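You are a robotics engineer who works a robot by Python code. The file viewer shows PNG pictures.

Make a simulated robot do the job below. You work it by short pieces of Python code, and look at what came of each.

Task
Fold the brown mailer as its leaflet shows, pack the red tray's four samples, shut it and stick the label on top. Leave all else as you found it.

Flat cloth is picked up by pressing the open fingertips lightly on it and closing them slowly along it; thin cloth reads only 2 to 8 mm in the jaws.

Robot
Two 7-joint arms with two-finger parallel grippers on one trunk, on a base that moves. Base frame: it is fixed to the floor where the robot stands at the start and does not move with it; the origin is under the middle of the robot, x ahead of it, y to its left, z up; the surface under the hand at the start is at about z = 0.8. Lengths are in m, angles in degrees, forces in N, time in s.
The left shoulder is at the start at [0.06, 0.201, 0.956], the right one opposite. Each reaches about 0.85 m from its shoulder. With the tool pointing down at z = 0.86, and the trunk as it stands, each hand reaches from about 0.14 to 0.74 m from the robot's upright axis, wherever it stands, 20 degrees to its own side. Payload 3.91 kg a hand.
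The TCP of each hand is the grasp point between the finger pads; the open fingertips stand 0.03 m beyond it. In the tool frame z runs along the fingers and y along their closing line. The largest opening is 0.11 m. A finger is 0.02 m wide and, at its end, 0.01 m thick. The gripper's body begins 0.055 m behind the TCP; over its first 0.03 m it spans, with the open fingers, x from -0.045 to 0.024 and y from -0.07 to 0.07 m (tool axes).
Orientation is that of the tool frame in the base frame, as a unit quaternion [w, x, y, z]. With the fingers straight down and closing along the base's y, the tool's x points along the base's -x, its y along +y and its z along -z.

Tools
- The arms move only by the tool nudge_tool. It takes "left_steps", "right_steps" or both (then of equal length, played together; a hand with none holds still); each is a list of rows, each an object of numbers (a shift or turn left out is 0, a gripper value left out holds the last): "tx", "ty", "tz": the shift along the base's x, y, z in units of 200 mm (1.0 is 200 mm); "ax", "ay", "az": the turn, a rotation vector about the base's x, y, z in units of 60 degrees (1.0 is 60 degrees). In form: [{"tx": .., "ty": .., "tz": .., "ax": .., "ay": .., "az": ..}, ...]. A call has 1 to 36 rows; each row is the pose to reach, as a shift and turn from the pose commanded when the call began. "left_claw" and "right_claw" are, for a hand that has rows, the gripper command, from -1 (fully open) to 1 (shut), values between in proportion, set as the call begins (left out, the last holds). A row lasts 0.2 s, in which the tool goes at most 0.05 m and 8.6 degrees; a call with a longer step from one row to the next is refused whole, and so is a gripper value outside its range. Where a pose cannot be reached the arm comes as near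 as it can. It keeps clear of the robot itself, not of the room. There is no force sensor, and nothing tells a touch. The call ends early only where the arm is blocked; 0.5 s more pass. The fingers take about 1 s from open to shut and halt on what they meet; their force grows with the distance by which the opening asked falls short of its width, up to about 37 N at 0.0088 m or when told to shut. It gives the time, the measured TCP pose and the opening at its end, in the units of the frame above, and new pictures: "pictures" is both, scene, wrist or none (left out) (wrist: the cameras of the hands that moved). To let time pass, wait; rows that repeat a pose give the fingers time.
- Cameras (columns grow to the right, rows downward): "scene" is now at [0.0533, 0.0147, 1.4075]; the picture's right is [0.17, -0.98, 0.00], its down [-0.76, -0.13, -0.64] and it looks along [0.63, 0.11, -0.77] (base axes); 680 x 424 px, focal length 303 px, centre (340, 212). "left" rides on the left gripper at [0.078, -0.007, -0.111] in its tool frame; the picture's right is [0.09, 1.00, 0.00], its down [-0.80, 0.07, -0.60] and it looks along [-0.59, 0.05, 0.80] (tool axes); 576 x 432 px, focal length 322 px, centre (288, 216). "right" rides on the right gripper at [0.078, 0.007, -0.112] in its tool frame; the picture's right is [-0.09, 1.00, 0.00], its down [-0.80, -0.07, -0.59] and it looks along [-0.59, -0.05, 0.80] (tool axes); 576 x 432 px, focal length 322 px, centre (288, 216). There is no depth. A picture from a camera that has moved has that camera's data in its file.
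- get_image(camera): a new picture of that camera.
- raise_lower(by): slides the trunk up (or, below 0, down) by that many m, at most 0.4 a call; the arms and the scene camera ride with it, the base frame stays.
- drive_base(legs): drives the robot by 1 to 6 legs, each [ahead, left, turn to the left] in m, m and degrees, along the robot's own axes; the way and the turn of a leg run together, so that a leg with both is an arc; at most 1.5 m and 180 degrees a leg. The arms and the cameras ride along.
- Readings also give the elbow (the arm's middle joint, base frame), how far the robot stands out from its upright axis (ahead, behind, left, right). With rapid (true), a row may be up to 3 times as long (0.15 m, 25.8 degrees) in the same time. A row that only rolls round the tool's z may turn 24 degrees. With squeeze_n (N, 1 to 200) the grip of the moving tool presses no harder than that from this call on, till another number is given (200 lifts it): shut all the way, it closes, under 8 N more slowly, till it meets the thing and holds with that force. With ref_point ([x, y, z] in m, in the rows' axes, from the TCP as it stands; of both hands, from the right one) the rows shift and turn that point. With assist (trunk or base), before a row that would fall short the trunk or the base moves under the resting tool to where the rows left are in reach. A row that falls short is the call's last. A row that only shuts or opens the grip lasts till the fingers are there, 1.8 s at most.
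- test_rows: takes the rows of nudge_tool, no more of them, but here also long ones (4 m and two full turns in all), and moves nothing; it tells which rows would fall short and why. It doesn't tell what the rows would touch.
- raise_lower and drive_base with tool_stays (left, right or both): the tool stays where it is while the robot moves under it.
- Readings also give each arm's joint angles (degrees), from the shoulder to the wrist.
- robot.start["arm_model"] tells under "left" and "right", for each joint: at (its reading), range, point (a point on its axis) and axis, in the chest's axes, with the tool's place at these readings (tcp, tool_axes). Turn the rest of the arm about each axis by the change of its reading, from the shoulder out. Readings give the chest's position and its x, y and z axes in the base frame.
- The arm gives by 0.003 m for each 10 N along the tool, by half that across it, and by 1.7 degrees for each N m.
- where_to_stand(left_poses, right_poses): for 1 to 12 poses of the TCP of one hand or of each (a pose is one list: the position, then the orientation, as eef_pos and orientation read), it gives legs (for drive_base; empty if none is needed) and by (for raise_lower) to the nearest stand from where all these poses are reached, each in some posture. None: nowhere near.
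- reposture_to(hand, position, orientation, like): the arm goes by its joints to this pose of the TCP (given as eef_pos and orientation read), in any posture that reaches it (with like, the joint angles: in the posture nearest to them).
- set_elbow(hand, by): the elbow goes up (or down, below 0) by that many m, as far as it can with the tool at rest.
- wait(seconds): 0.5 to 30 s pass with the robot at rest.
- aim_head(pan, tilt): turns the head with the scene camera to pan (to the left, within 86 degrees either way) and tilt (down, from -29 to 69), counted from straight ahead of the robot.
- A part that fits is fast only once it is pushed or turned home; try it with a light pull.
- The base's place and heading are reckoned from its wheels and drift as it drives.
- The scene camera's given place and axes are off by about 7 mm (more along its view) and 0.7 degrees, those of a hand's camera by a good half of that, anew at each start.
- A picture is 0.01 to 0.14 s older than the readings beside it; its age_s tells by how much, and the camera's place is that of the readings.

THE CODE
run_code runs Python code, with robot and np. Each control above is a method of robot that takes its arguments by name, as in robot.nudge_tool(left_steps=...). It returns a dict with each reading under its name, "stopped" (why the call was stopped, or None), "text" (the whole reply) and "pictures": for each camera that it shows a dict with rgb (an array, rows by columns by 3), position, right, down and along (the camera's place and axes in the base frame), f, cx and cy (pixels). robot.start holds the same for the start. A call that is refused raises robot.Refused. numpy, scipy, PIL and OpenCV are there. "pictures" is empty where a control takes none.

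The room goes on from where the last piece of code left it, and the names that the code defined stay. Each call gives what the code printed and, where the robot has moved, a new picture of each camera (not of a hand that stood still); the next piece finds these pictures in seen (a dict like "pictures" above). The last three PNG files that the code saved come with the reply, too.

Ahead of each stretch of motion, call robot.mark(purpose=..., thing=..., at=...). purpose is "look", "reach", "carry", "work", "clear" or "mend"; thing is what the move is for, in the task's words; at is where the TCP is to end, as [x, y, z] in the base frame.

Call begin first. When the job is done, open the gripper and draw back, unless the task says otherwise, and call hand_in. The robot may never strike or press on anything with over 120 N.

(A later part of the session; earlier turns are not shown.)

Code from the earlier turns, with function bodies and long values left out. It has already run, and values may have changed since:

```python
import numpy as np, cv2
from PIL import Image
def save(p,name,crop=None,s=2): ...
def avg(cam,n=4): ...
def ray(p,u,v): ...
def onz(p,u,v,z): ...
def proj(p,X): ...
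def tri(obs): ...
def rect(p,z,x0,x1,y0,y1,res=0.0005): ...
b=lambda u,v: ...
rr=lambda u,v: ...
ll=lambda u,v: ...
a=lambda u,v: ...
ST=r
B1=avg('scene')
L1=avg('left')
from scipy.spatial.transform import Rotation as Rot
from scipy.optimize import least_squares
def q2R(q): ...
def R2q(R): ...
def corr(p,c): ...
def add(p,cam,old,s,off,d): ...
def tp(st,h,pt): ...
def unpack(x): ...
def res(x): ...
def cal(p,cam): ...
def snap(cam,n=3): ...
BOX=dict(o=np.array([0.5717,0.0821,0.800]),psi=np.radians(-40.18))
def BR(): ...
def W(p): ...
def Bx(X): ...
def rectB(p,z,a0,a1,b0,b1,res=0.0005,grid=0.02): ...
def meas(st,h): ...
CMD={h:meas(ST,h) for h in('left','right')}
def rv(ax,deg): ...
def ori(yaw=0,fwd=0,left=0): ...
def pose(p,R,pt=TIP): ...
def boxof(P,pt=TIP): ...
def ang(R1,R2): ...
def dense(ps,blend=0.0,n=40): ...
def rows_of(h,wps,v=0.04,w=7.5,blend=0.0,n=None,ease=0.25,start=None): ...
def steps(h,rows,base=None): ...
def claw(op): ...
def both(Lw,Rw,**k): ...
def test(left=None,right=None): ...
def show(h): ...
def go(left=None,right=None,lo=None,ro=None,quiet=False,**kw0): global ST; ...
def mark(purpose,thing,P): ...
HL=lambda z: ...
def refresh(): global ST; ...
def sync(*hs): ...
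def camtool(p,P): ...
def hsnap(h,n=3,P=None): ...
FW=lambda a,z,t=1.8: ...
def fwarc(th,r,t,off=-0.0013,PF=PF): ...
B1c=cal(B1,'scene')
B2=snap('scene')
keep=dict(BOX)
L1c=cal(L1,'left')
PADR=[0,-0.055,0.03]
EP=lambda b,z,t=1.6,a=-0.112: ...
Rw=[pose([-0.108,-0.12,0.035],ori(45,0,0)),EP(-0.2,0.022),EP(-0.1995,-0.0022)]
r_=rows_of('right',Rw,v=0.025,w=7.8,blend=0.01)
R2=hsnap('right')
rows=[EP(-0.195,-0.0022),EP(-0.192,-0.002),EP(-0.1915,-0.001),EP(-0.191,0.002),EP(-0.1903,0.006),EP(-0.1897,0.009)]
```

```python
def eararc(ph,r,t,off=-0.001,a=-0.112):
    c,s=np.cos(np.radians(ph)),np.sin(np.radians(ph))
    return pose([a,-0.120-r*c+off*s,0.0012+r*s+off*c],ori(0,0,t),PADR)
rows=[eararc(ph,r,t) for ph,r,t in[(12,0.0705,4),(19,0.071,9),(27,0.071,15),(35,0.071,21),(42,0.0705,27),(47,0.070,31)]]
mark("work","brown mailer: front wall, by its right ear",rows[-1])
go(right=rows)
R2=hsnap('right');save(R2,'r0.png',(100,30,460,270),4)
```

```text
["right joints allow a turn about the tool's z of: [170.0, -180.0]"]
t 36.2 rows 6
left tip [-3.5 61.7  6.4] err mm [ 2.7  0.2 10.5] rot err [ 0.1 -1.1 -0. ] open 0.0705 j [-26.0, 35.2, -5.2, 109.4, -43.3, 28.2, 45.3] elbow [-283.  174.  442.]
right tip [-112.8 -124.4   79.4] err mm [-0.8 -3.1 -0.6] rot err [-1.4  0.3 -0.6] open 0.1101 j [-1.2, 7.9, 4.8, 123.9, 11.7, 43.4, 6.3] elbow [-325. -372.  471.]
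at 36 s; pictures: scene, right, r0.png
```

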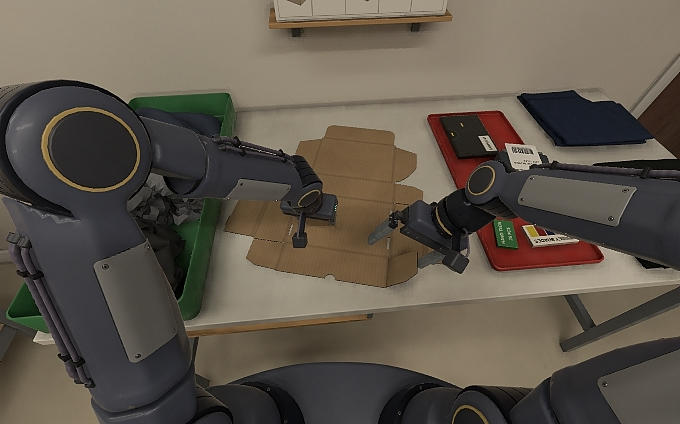

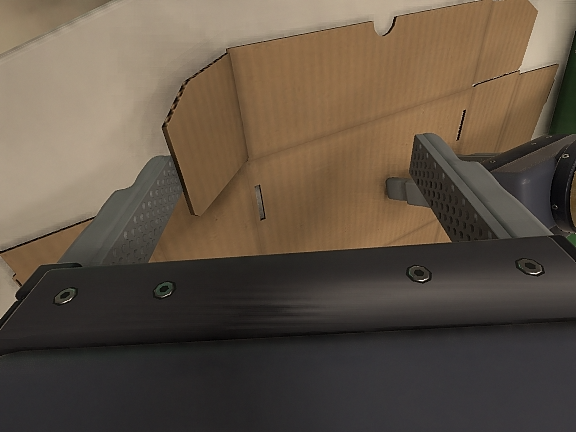

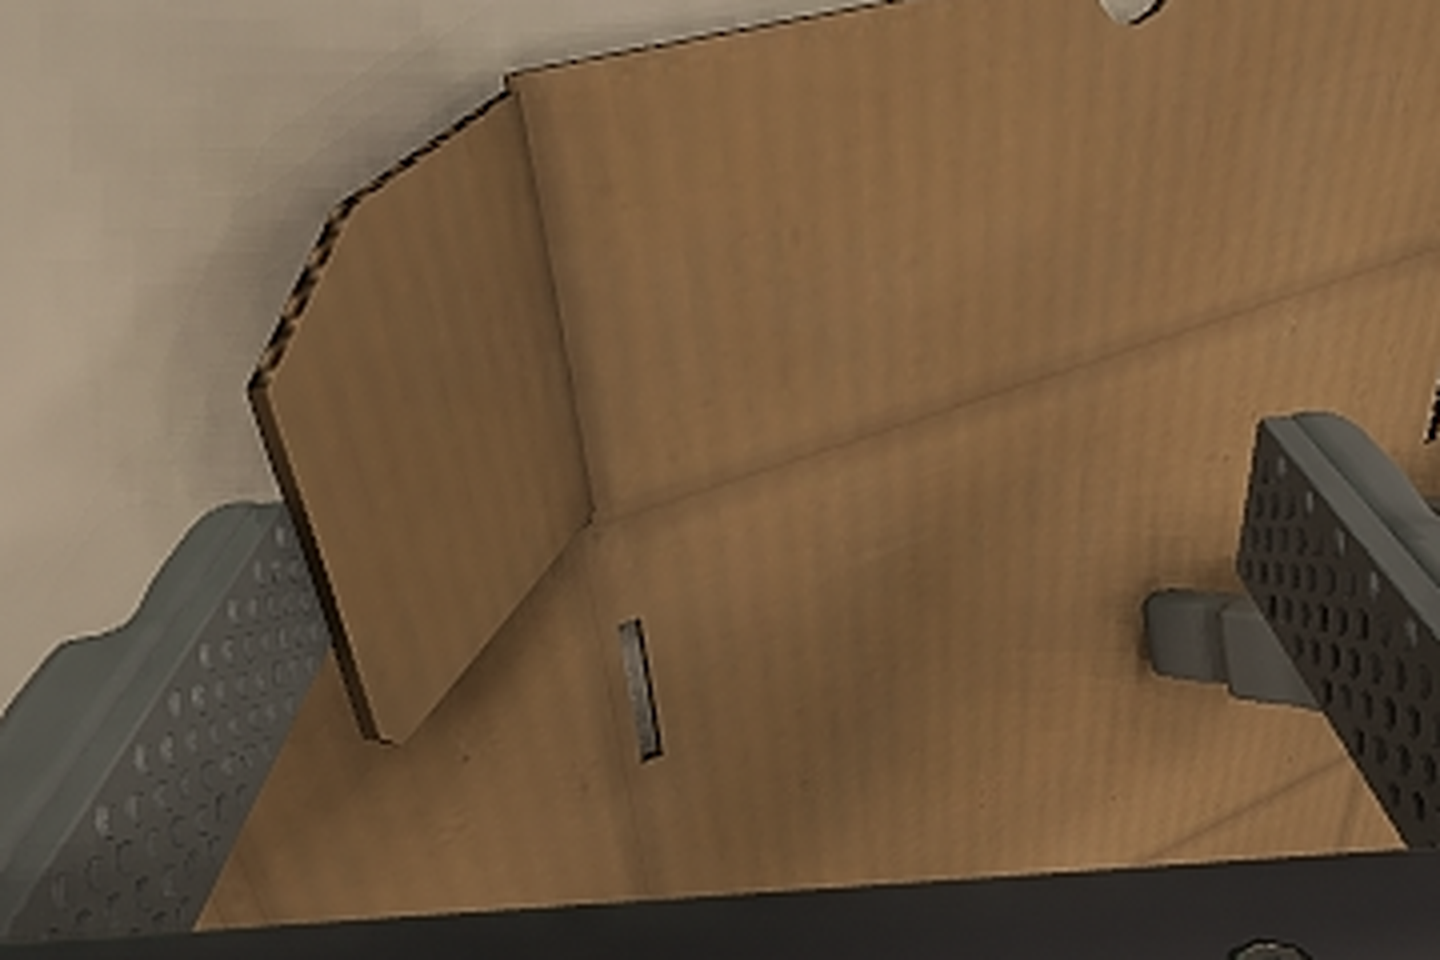

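```python
rows=[eararc(46,0.076,33),eararc(43,0.082,36)]
mark("reach","brown mailer: front wall, by its right ear",rows[-1])
go(right=rows)
R2=hsnap('right')
# --- wire model of the mailer
def Tm(axis,deg,pt):
    M=np.eye(4);R=rv(axis,deg);M[:3,:3]=R;M[:3,3]=np.array(pt)-R@np.array(pt);return M
ZH=0.0011
def frames(A):
    g=lambda k:A.get(k,0);Fm={'base':np.eye(4)}
    Fm['F']=Tm('b',g('F'),[-0.079,0,ZH]);Fm['B']=Tm('b',-g('B'),[0.079,0,ZH])
    Fm['lid']=Fm['B']@Tm('b',-g('lid'),[0.151,0,ZH]);Fm['tuck']=Fm['lid']@Tm('b',-g('tuck'),[0.307,0,ZH])
    for n,s in(('L',1),('R',-1)):
        Fm['eF'+n]=Fm['F']@Tm('a',s*g('eF'+n),[0,s*0.1198,ZH]);Fm['eB'+n]=Fm['B']@Tm('a',s*g('eB'+n),[0,s*0.1198,ZH])
        Fm['S'+n]=Tm('a',s*g('S'+n),[0,s*0.123,ZH]);Fm['P'+n]=Fm['S'+n]@Tm('a',s*g('P'+n),[0,s*0.1955,ZH]);Fm['I'+n]=Fm['P'+n]@Tm('a',s*g('I'+n),[0,s*0.202,ZH])
        Fm['f'+n]=Fm['lid']@Tm('a',s*g('f'+n),[0,s*0.112,ZH])
    return Fm
POLY={'base':[(-79,-123),(-79,123),(79,123),(79,-123)],'F':[(-79,-121),(-151,-121),(-151,121),(-79,121)],'B':[(79,-121),(151,-121),(151,121),(79,121)],
'lid':[(151,-112),(307,-112),(307,112),(151,112)],'tuck':[(307,-107),(358,-106),(368,-101),(373,-90),(373,90),(368,101),(358,106),(307,107)]}
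for n,s in(('L',1),('R',-1)):
    ear=[(82,120),(82,191),(85.5,194),(133,194),(145.5,169.5),(149,120)]
    POLY['eF'+n]=[(-a,s*b_) for a,b_ in ear];POLY['eB'+n]=[(a,s*b_) for a,b_ in ear]
    POLY['S'+n]=[(a,s*b_) for a,b_ in[(-80,123),(-80,195.5),(80,195.5),(80,123)]]
    POLY['P'+n]=[(a,s*b_) for a,b_ in[(-76,195.5),(-76,202),(76,202),(76,195.5)]]
    POLY['I'+n]=[(a,s*b_) for a,b_ in[(-76,202),(-72.6,273),(72.6,273),(76,202)]]
    POLY['f'+n]=[(a,s*b_) for a,b_ in[(153,112),(160,133),(172,147),(200,167),(228,177),(277,177),(297,112)]]
def pt3(Fm,k,a,b_,z=2.2): return (Fm[k]@np.array([a/1000,b_/1000,z/1000,1]))[:3]
def overlay(p,A,name,crop=None,s=3,keys=None):
    im=Image.fromarray(p['rgb']);crop=crop or (0,0,im.width,im.height);im=im.crop(crop)
    im=np.array(im.resize((int(im.width*s),int(im.height*s)),Image.LANCZOS));Fm=frames(A)
    for k,P_ in POLY.items():
        if keys and k not in keys: continue
        X=W(np.array([pt3(Fm,k,*q) for q in P_]))
        if ((X-p['position'])@p['along']).min()<0.02: continue
        uv=(proj(p,X)-crop[:2])*s
        cv2.polylines(im,[np.round(uv*16).astype(np.int32)],True,(0,255,255),1,cv2.LINE_AA,4)
    Image.fromarray(im).save(name)
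A=dict(eFR=20)
overlay(R2,A,'r0.png',(60,0,520,270),3.5)
```

```text
["right joints allow a turn about the tool's z of: [180.0, -170.0]"]
t 37.0 rows 2
left tip [-3.5 61.6  6.4] err mm [ 2.7  0.1 10.5] rot err [-0.1 -1.  -0.2] open 0.0705 j [-26.1, 35.1, -5.1, 109.4, -43.2, 28.3, 45.3] elbow [-283.  174.  442.]
right tip [-113.  -136.    86.4] err mm [-1.   0.1 -2.3] rot err [-0.1 -0.1 -0.2] open 0.1097 j [4.8, 6.1, 3.8, 124.9, 21.4, 45.8, -7.6] elbow [-336. -375.  472.]
at 37 s; pictures: scene, right, r0.png
```

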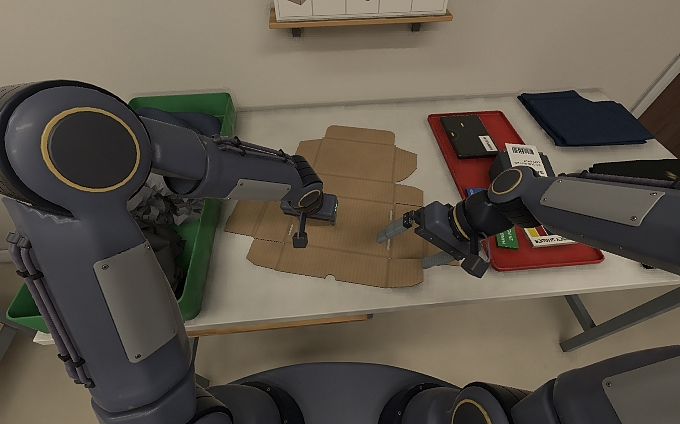

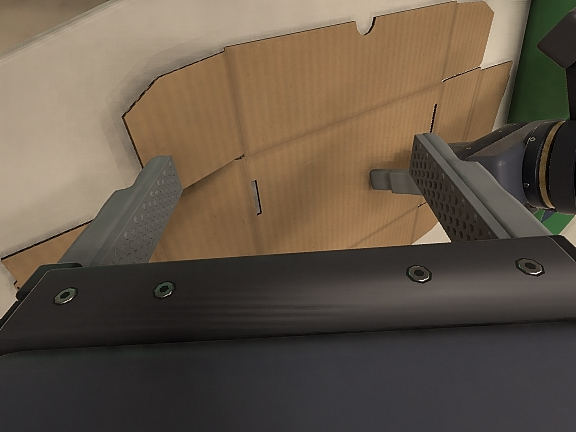

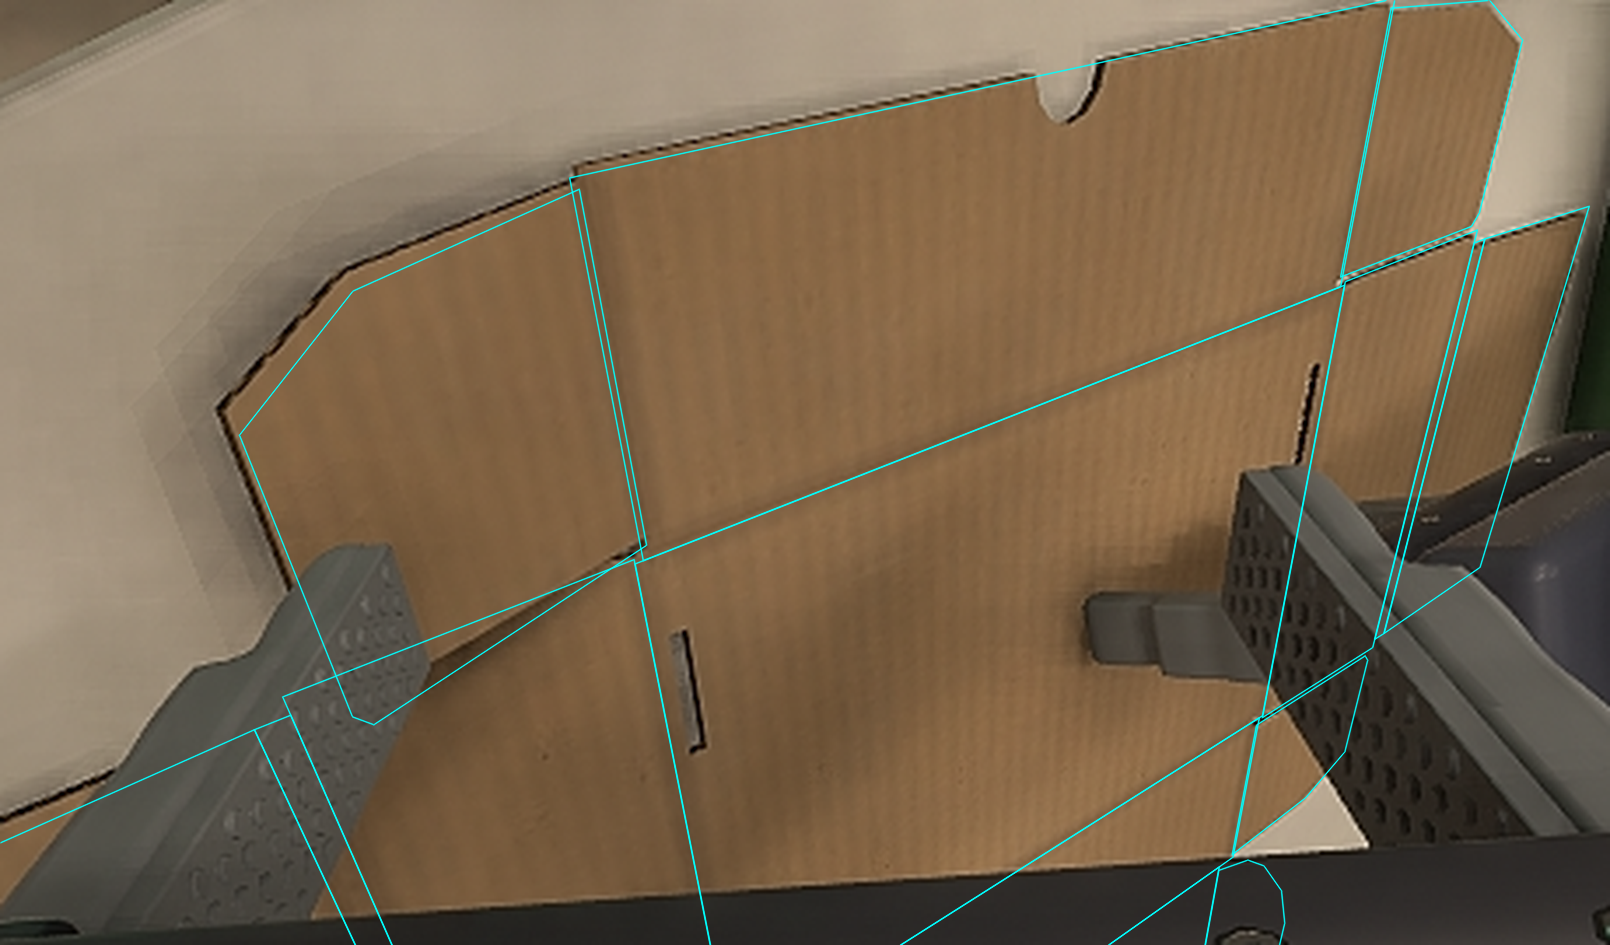

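```python
def fit(ob,A,free,posefree=True,apply=True):
    o0,psi0=BOX['o'].copy(),BOX['psi'];R0_=BR()
    def f(x):
        A2_=dict(A);A2_.update(zip(free,x[3:]));Fm=frames(A2_)
        o=o0+R0_@np.array([x[0],x[1],0])/1000;Rm=Rot.from_rotvec([0,0,psi0+np.radians(x[2])]).as_matrix()
        out=[proj(p,o+Rm@pt3(Fm,k,*q))-np.array(uv) for p,k,q,uv in ob]
        return np.r_[np.concatenate(out),x[:3]*(0.02 if posefree else 100),0.002*(x[3:]-[A.get(k,0) for k in free])]
    s=least_squares(f,np.r_[0,0,0,[A.get(k,0) for k in free]]);x=s.x
    print('shift a,b mm, turn',x[:3].round(2),dict(zip(free,x[3:].round(1))),'res',s.fun[:2*len(ob)].round(1))
    if apply:
        BOX['o']=o0+R0_@np.array([x[0],x[1],0])/1000;BOX['psi']=psi0+np.radians(x[2]);A.update(zip(free,[float(v) for v in x[3:]]))
def picks(p,crop,s,L): return [(p,k,q,(crop[0]+u/s,crop[1]+v/s)) for k,q,(u,v) in L]
ob=picks(R2,(60,0),3.5,[('eFR',(-133,-194),(224,410)),('eFR',(-145.5,-169.5),(347,272)),('F',(-151,-121),(576,166)),('base',(-58,-116.5),(679,633)),('base',(-25.5,-116.5),(698,750)),('base',(-58,116.5),(1314,367)),('F',(-133,194),(1522,43))])
fit(ob,A,['eFR','F'])
```

```text
shift a,b mm, turn [-0.2  -0.04 -0.63] {'eFR': np.float64(16.6), 'F': np.float64(-0.1)} res [ 0.3  0.3 -0.4 -0.1 -0.2 -0.1 -0.2 -0.2  0.   0.3  1.3 -0.9  0.1  1. ]
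at 37 s; pictures: none, as the robot has not moved
```

```python
def RfromYZ(y,z):
    z=np.array(z,float);z/=np.linalg.norm(z);y=np.array(y,float);y=y-z*(y@z);y/=np.linalg.norm(y);return np.stack([np.cross(y,z),y,z],1)
P5=[0,-0.025,0.03]
def hookF(th,ph,d,psi,r=0.05,thR=None):
    """pad tip on the outer face of the front wall / right ear"""
    Rw=rv('b',th);Rr=rv('b',th if thR is None else thR)
    c,s=np.cos(np.radians(ph)),np.sin(np.radians(ph))
    loc=np.array([-r,-0.1198-d*c,d*s-0.0011]) if d>0 else np.array([-r,-0.1198-d,-0.0011+d*s])
    p=np.array([-0.079,0,ZH])+Rw@loc
    e1=np.array([0,c,-s]);e2=np.array([1,0,0]);n=np.array([0,s,c])
    z=np.cos(np.radians(psi))*e1+np.sin(np.radians(psi))*e2
    return pose(p,RfromYZ(Rr@n,Rr@z),P5)
W1=[pose([-0.122,-0.205,0.05],ori(0,0,50),P5),pose([-0.129,-0.208,0.0125],ori(0,0,55),P5)]
W2=[pose([-0.129,-0.136,0.0115],ori(0,0,55),P5),hookF(10,35,0.006,0,0.052,5),hookF(22,33,0.002,8,0.053,15),hookF(35,26,0,20,0.054,30),hookF(48,17,-0.005,33,0.055,45),hookF(62,8,-0.012,45,0.056,60),
    hookF(76,2,-0.017,55,0.057,74),hookF(90,0,-0.02,62,0.058,86),hookF(105,0,-0.02,66,0.059,92),hookF(115,0,-0.02,66,0.06,95),hookF(122,0,-0.02,66,0.06,96)]
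r1=rows_of('right',W1,v=0.018,blend=0.008);r2=rows_of('right',W2,v=0.022,w=7,blend=0.004,start=r1[-1]);print(len(r1),len(r2))
test(right=r1+r2)
for P_ in W2:
    print((boxof(P_,P5)[0]*1000).round(),boxof(P_)[1][:,2].round(2),'body low',min(Bx(P_[0]+P_[1]@np.array([x,y,-0.055]))[2] for x in(-.045,.024) for y in(-.075,.075)).round(3))
```

```text
7 23
every row is in reach
[-129. -136.   11.] [-0.    0.82 -0.57] body low 0.019
[-130. -125.   12.] [-0.05  0.82 -0.57] body low 0.016
[-128. -121.   21.] [-0.01  0.83 -0.56] body low 0.02
[-124. -120.   31.] [ 0.09  0.84 -0.53] body low 0.022
[-118. -115.   40.] [ 0.21  0.8  -0.56] body low 0.032
[-108. -108.   49.] [ 0.27  0.7  -0.66] body low 0.055
[ -94. -103.   56.] [ 0.21  0.57 -0.79] body low 0.085
[ -80. -100.   59.] [ 0.06  0.47 -0.88] body low 0.109
[ -65. -100.   58.] [-0.03  0.41 -0.91] body low 0.114
[ -55. -100.   56.] [-0.08  0.41 -0.91] body low 0.106
[ -48. -100.   53.] [-0.1   0.41 -0.91] body low 0.101
at 37 s; pictures: scene
```

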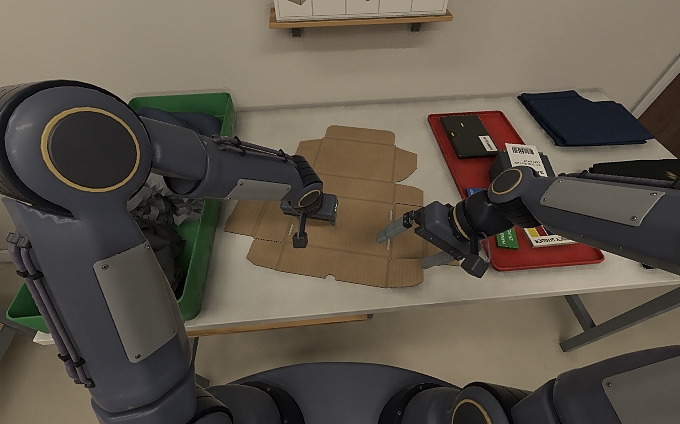

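```python
r2=rows_of('right',W2[:4],v=0.022,w=7,blend=0.004,start=r1[-1])
mark("work","brown mailer: front wall",r2[-1])
go(right=r1+r2,ro=0.05)
R2=hsnap('right');A.update(F=35,eFR=26)
overlay(R2,A,'r0.png',(60,0,520,270),3.5,keys=['F','eFR','base','eFL'])
```

```text
["right joints allow a turn about the tool's z of: [210.0, -260.0]"]
t 40.5 rows 16
left tip [-4.5 62.4  6.2] err mm [ 2.2  1.  10.2] rot err [ 0.1 -0.8 -0.4] open 0.0697 j [-25.7, 35.0, -4.9, 109.4, -43.2, 28.3, 44.7] elbow [-284.  173.  447.]
right tip [-113.5 -111.8   46.5] err mm [-0.9 -2.9 -4.1] rot err [-1.3  0.3  0.2] open 0.0525 j [16.3, 18.2, 0.8, 133.8, 62.1, 43.2, -31.8] elbow [-266. -387.  448.]
at 41 s; pictures: scene, right, r0.png
```

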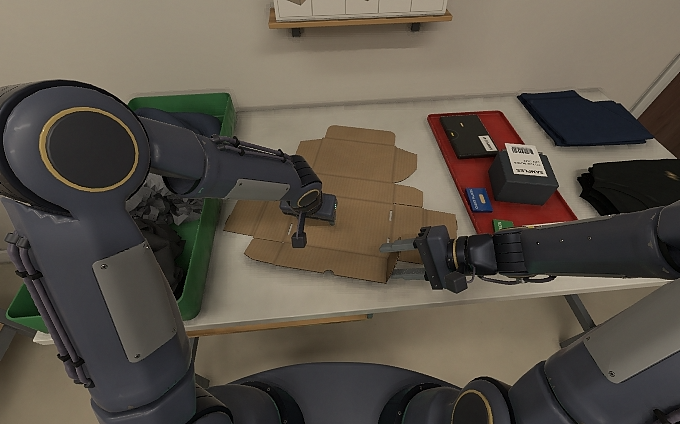

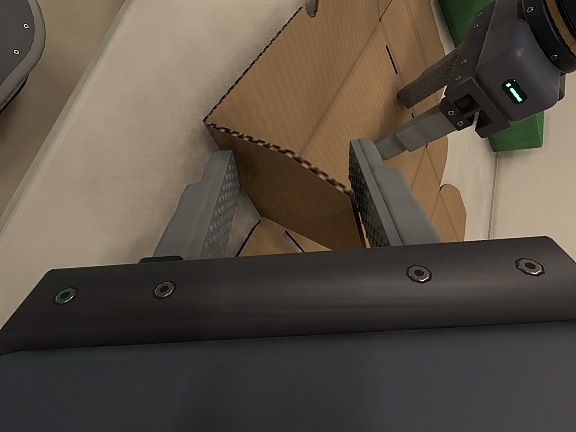

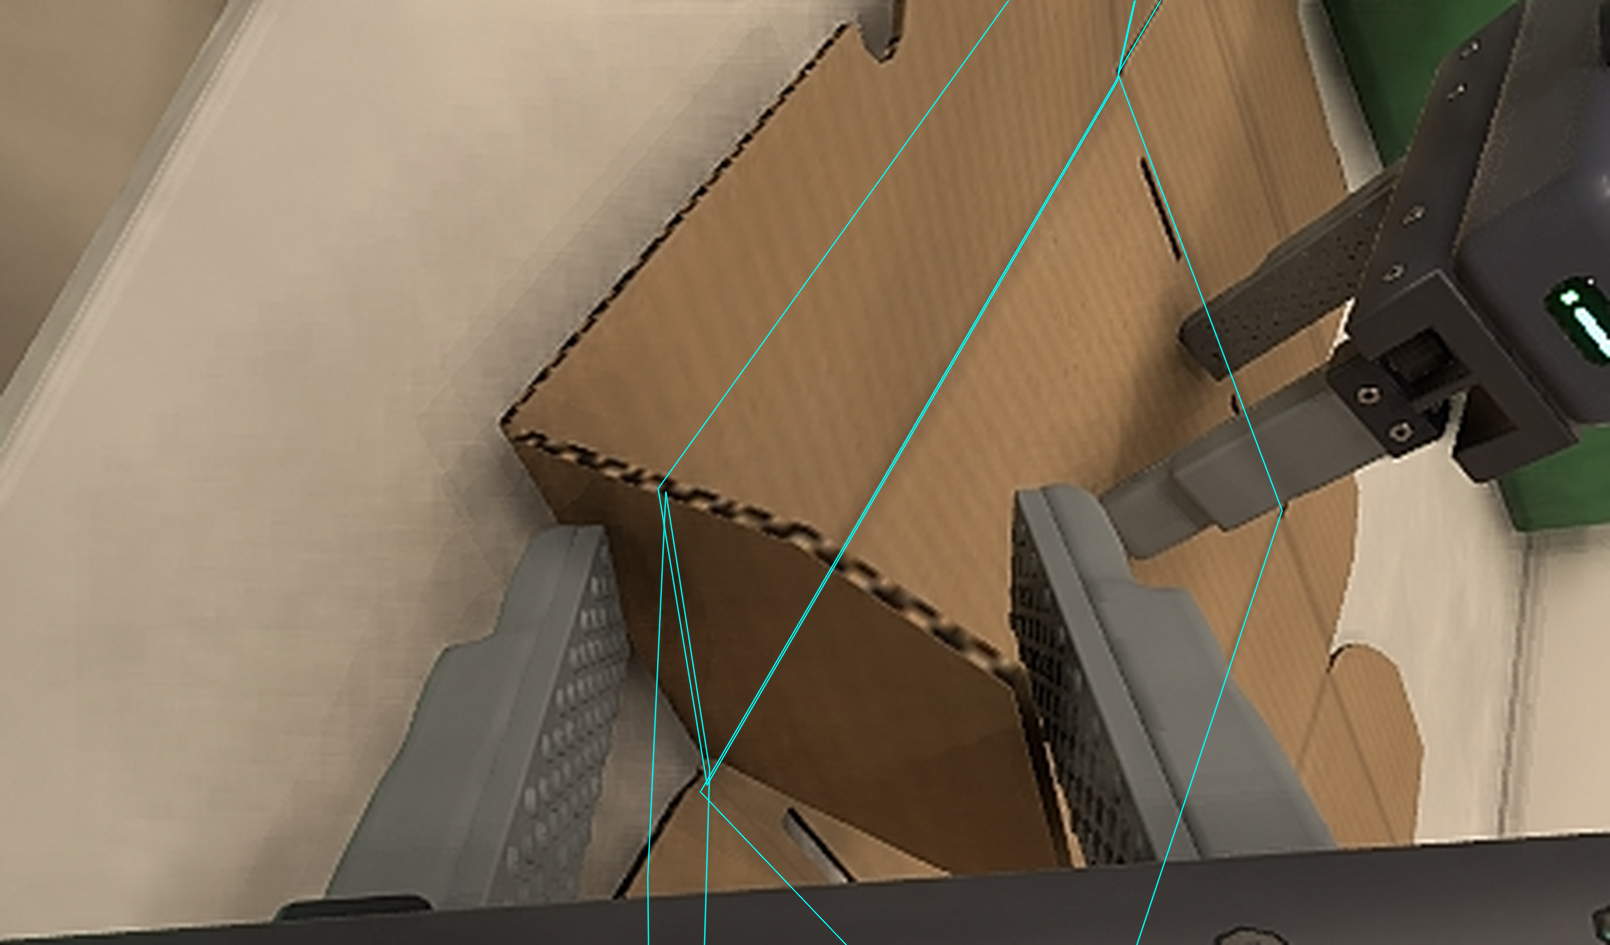

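```python
ob=picks(R2,(60,0),3.5,[('F',(-151,-121,1.1),(506,424)),('F',(-151,-11,0),(848,24)),('eFR',(-145.5,-169.5,1.1),(800,533)),('eFR',(-133,-194,1.1),(1018,678)),('base',(-58,-116.5),(790,812)),('base',(-58,118.5),(1143,160)),('base',(-25.5,118.5),(1180,260))])
A.update(F=17,eFR=70);fit(ob,A,['eFR','F'])
overlay(R2,A,'r0.png',(60,0,520,270),3.5,keys=['F','eFR','base','eFL'])
Fm=frames(A);M=np.linalg.inv(Fm['eFR']);Mw=np.linalg.inv(Fm['F'])
for y in(-0.02625,0.02625):
  for x in(-0.01,0.01):
    p=boxof(meas(ST,'right'),[x,y,0.03])[0];print(x,y,(p*1000).round(1),'ear',(M@np.r_[p,1])[:3]*1000,'wall',(Mw@np.r_[p,1])[:3]*1000)
save(snap('scene'),'b0.png',(230,190,470,310),6)
```

```text
shift a,b mm, turn [ 1.    2.89 -0.76] {'eFR': np.float64(77.0), 'F': np.float64(15.3)} res [-0.4 -0.3 -0.3  0.3  0.8 -0.  -0.5  0.1 -0.5  0.7  1.3 -0.7  1.4 -0.3]
-0.01 -0.02625 [-115.8 -131.3   23. ] ear [-120.2589 -133.5307   -7.5724] wall [-120.2589 -131.3294   12.5375]
0.01 -0.02625 [-133.6 -125.3   29.8] ear [-139.2529 -133.9588   -1.324 ] wall [-139.2529 -125.3359   14.3552]
-0.01 0.02625 [ -92.4 -107.    63.2] ear [-108.2852 -171.9047   26.1962] wall [-108.2852 -107.0212   57.504 ]
0.01 0.02625 [-110.2 -101.    70. ] ear [-127.2793 -172.3327   32.4446] wall [-127.2793 -101.0277   59.3218]
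at 41 s; pictures: r0.png, b0.png
```

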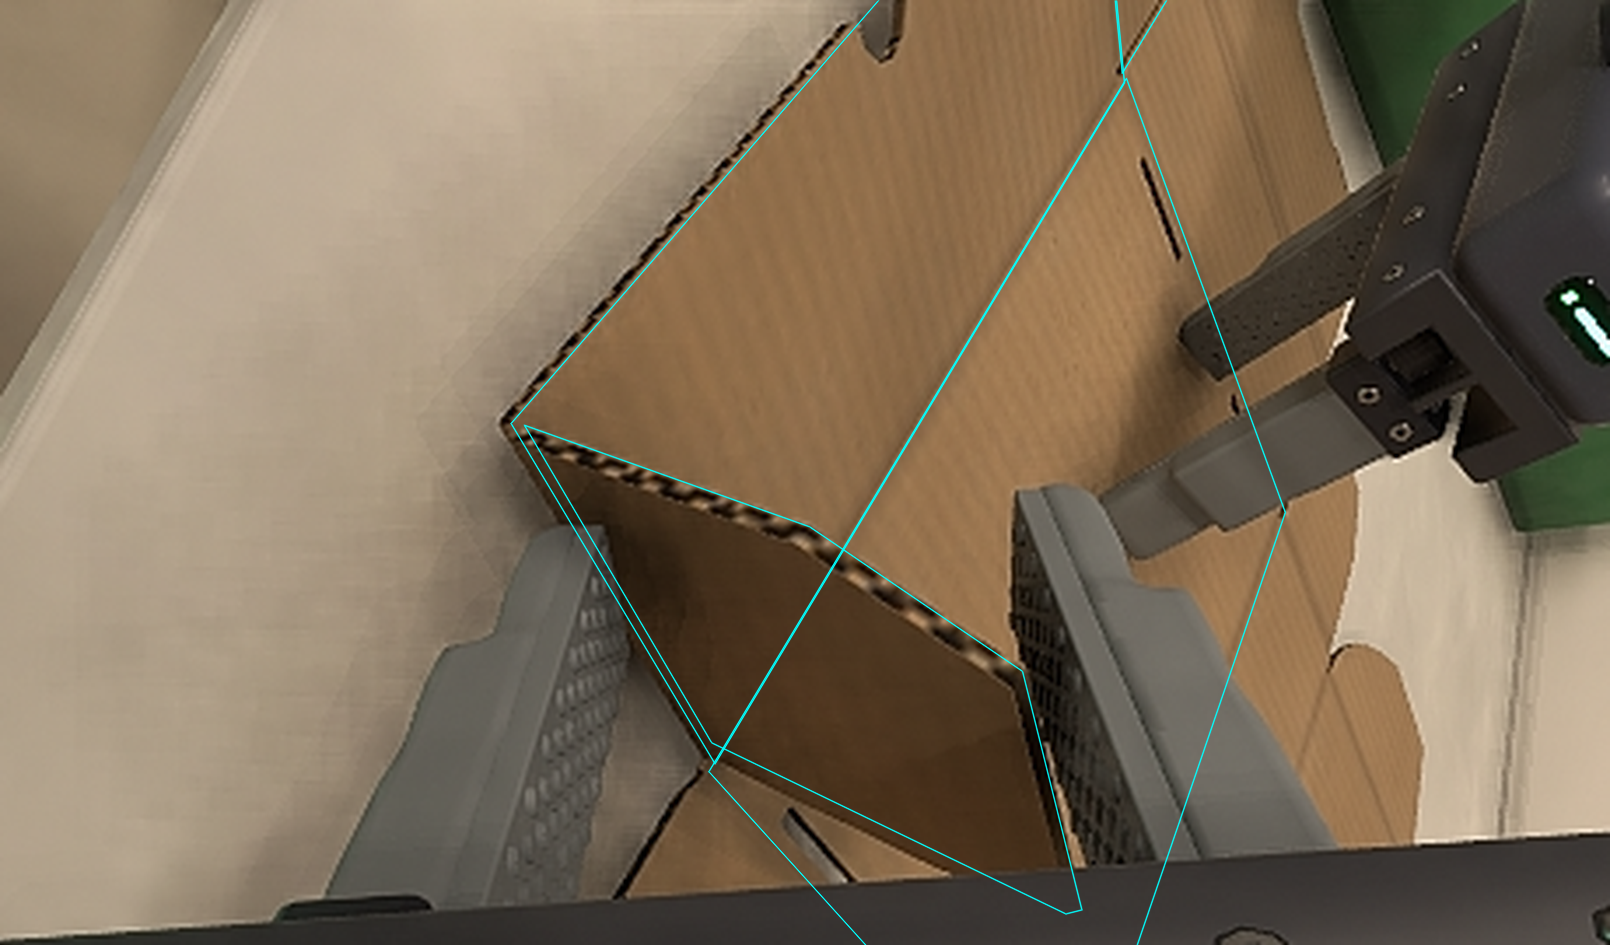

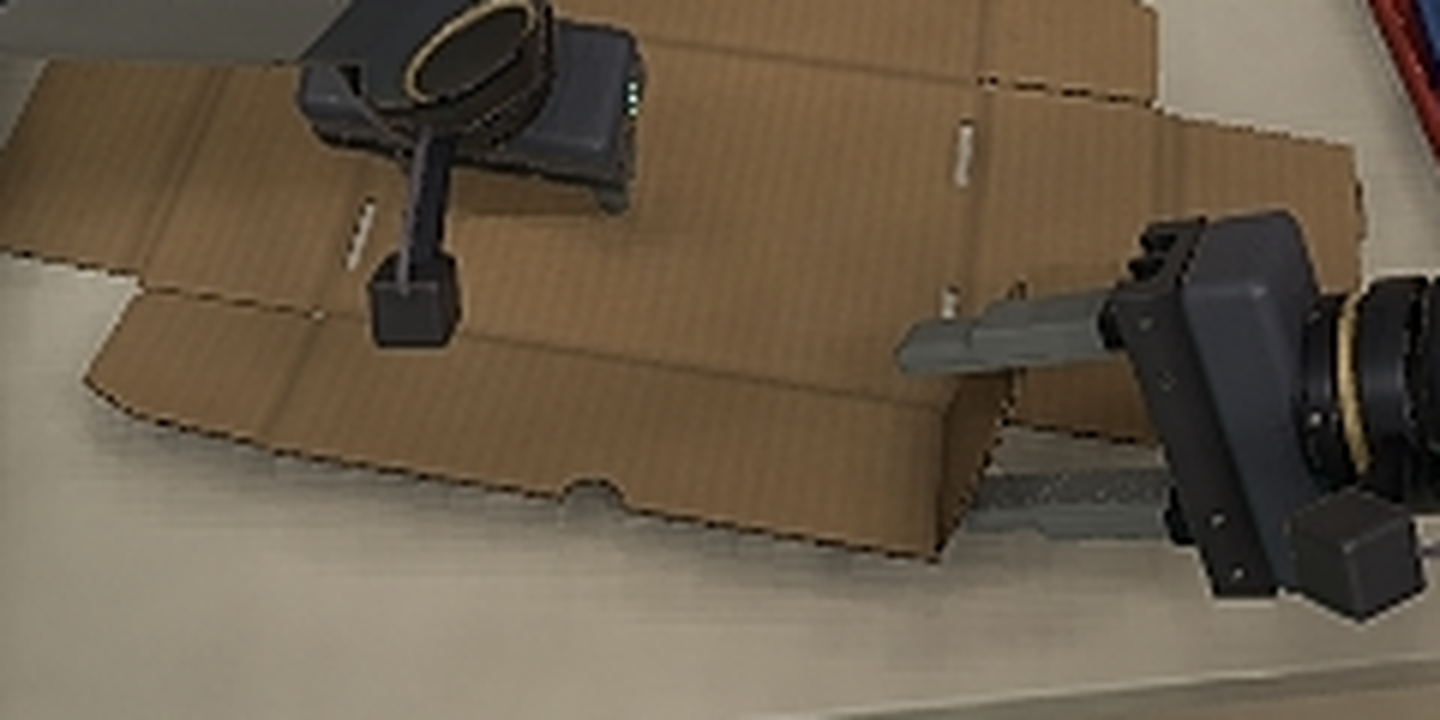

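```python
def about(P,axis,deg,pt):
    Rw=BR()@rv(axis,deg)@BR().T;c=W(pt);return (c+Rw@(P[0]-c),Rw@P[1])
P0=CMD['right']
wps=[about(P0,'b',d,[-0.079,0,ZH]) for d in range(4,61,4)]
r_=rows_of('right',wps,v=0.02,w=7);test(right=r_)
mark("work","brown mailer: front wall",r_[-1])
go(right=r_)
R2=hsnap('right');A.update(F=72)
overlay(R2,A,'r0.png',(60,0,520,270),3.5,keys=['F','eFR','base','eFL'])
```

```text
every row is in reach
["right joints allow a turn about the tool's z of: [150.0, -300.0]"]
t 43.1 rows 11
left tip [-6.1 59.7  6.1] err mm [ 2.3  1.2 10.1] rot err [ 0.1 -0.8 -0.1] open 0.0697 j [-25.8, 35.0, -5.0, 109.4, -43.2, 28.3, 44.8] elbow [-287.  167.  447.]
right tip [ -54.  -116.5   52.1] err mm [-1.3 -3.3 -2.4] rot err [-0.4  0.4  1.1] open 0.052 j [10.2, 42.5, -6.8, 96.2, 43.1, 82.9, 37.9] elbow [-141. -357.  374.]
at 43 s; pictures: scene, right, r0.png
```

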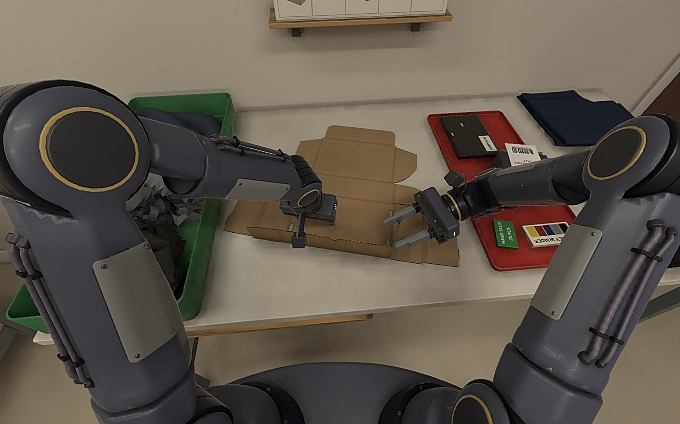

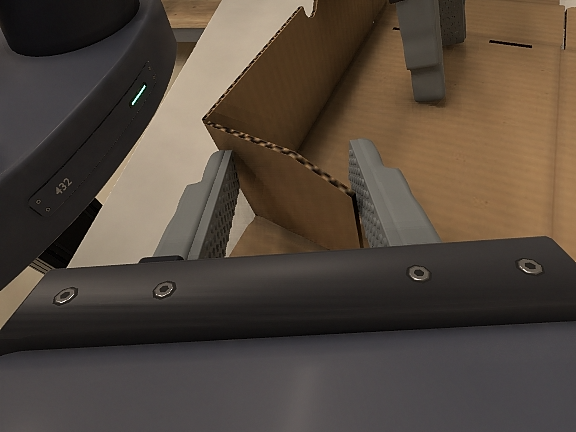

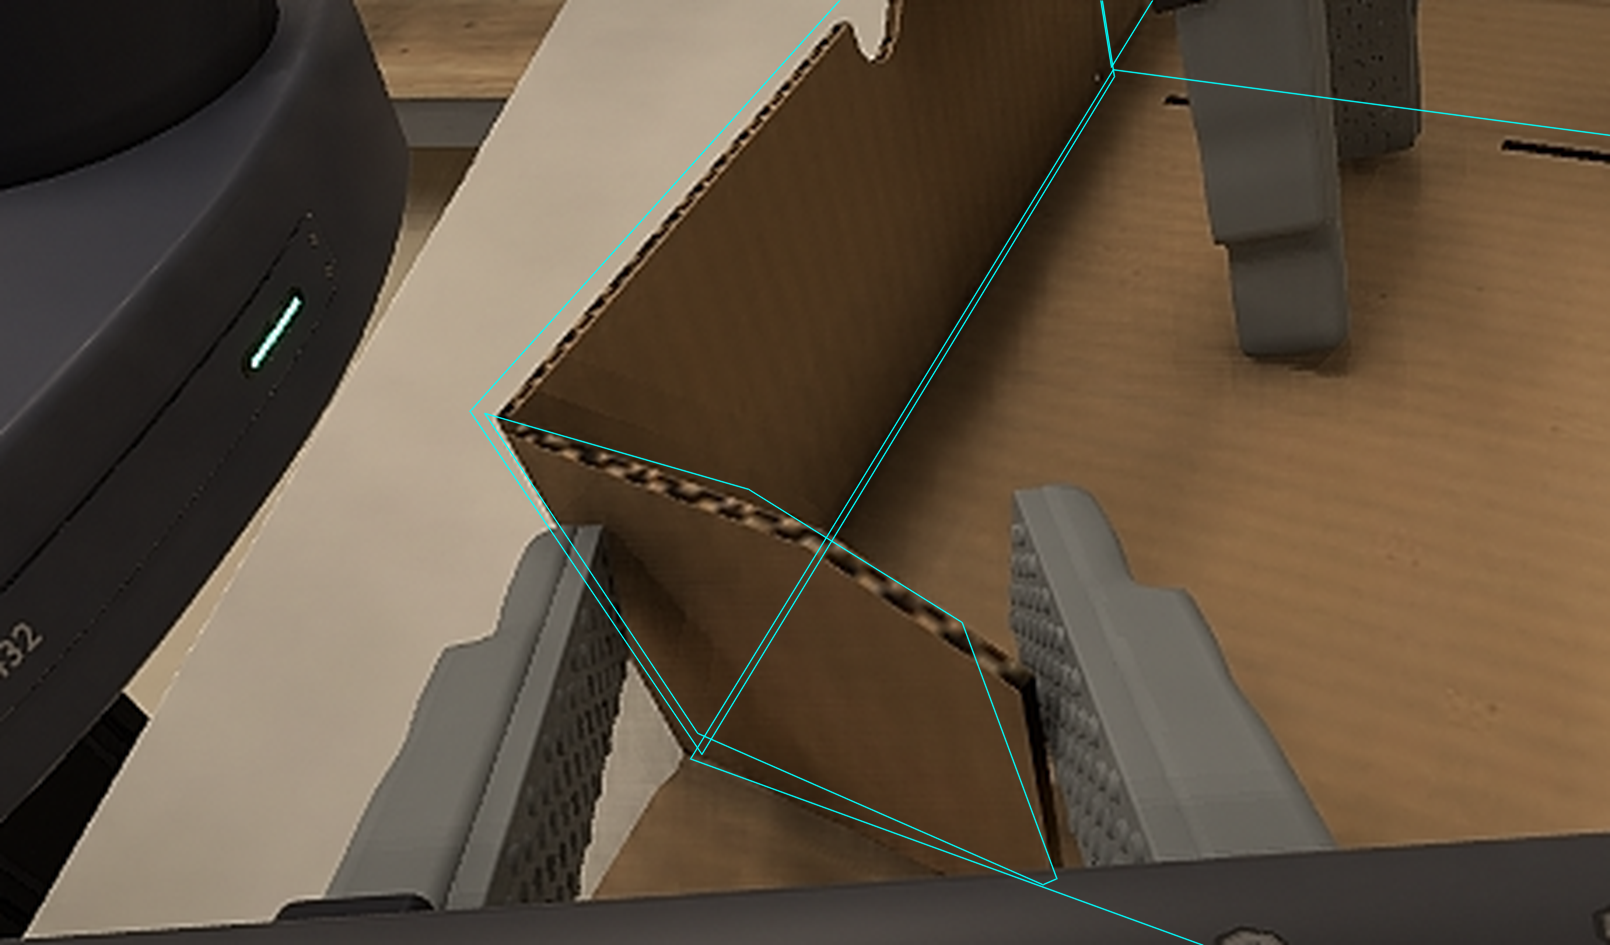

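```python
def earpose(wall,side,th,ph,psi,rho=0.040,d=0.017,back=0.0,norm=0.0,phR=None,thR=None):
    """pinch on an ear. wall 'F'/'B', side 'L'/'R'. Tool y is along the ear's inner normal for R, against it for L"""
    sa=-1 if wall=='F' else 1;sb=1 if side=='L' else -1
    M=frames({wall:th,'e'+wall+side:ph})['e'+wall+side]
    M2=frames({wall:th if thR is None else thR,'e'+wall+side:ph if phR is None else phR})['e'+wall+side]
    p=(M@np.array([sa*(0.079+rho),sb*(0.1198+d),ZH+norm,1]))[:3]
    z=M2[:3,:3]@np.array([-sa*np.sin(np.radians(psi)),-sb*np.cos(np.radians(psi)),0]);y=M2[:3,:3]@np.array([0,0,-sb])
    return pose(p-back*z,RfromYZ(y,z))
P0=CMD['right']
wps=[(P0[0]-0.02*P0[1][:,2]+np.array([0,0,0.004]),P0[1]),earpose('F','R',49,48,58,back=0.04)]
r_=rows_of('right',wps,v=0.016,w=7.5,blend=0.008);print(len(r_));test(right=r_)
mark("reach","brown mailer: front wall, by its right ear",r_[-1])
go(right=r_,ro=0.06)
R2=hsnap('right');A.update(F=47,eFR=48)
overlay(R2,A,'r0.png',(60,0,520,270),3.5,keys=['F','eFR','base','eFL'])
```

```text
14
every row is in reach
["right joints allow a turn about the tool's z of: [100.0, -230.0]"]
t 46.4 rows 14
left tip [-5.7 59.4  6.1] err mm [ 2.8  1.  10.2] rot err [ 0.1 -1.1  0.1] open 0.0697 j [-26.1, 35.1, -5.2, 109.4, -43.2, 28.3, 45.3] elbow [-286.  165.  445.]
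right tip [-104.8 -144.5   75. ] err mm [ 1.3  0.9 -0.5] rot err [-0.  -0.  -0.3] open 0.0599 j [-21.4, 1.1, -7.9, 133.4, -11.6, 28.2, 64.5] elbow [-358. -387.  475.]
at 46 s; pictures: scene, right, r0.png
```

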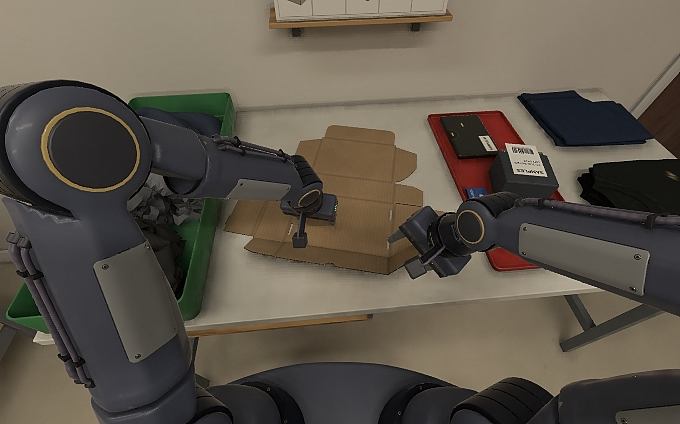

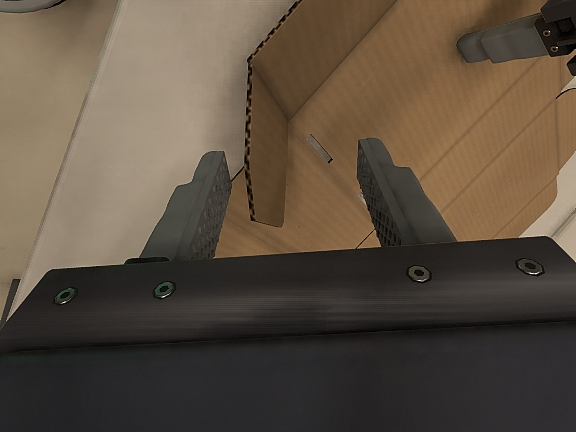

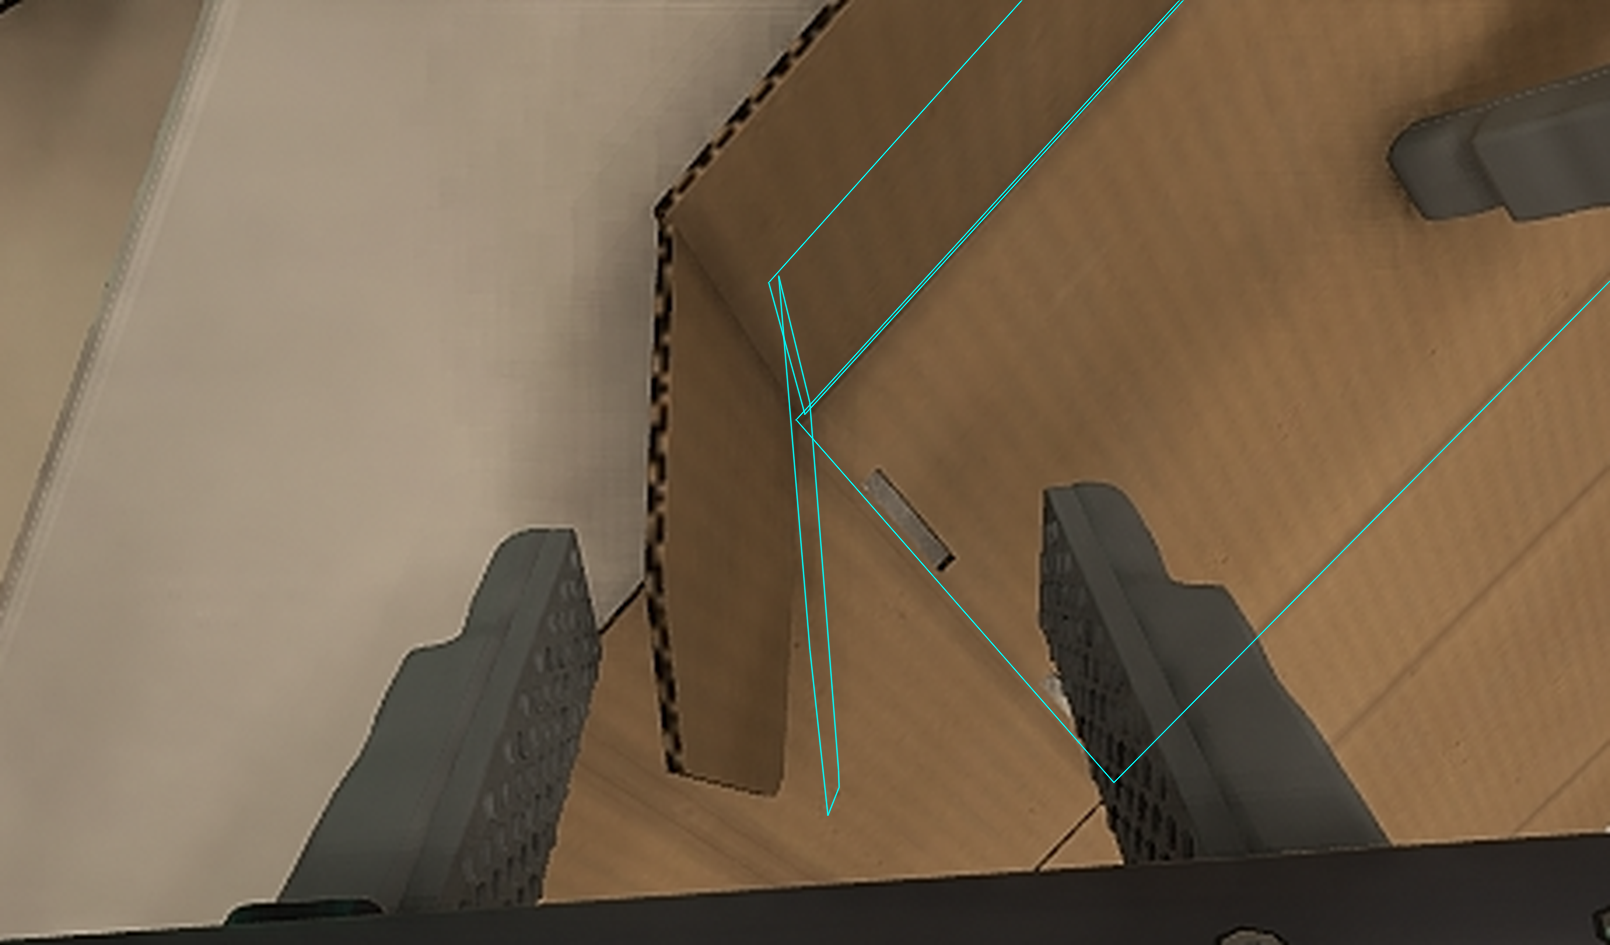

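```python
ob=picks(R2,(60,0),3.5,[('F',(-151,-121,1.1),(660,210)),('eFR',(-145.5,-169.5,1.1),(651,575)),('eFR',(-133,-194,1.1),(674,770)),('eFR',(-85.5,-194,2.2),(776,796)),('base',(-58,-116.5),(871,477)),('base',(-25.5,-116.5),(947,564))])
B2=snap('scene');save(B2,'b0.png',(215,110,475,300),6)
A.update(F=32,eFR=42);fit(ob,A,['eFR','F'],apply=False)
overlay(B2,dict(F=32,eFR=42),'b1.png',(215,110,475,300),6)
```

```text
shift a,b mm, turn [ 1.2  -2.46  0.05] {'eFR': np.float64(41.8), 'F': np.float64(32.2)} res [-0.7  0.2  0.7  0.4  0.1 -0.8 -0.7 -0.3  0.1 -0.3  0.3  0.6]
at 46 s; pictures: b0.png, b1.png
```

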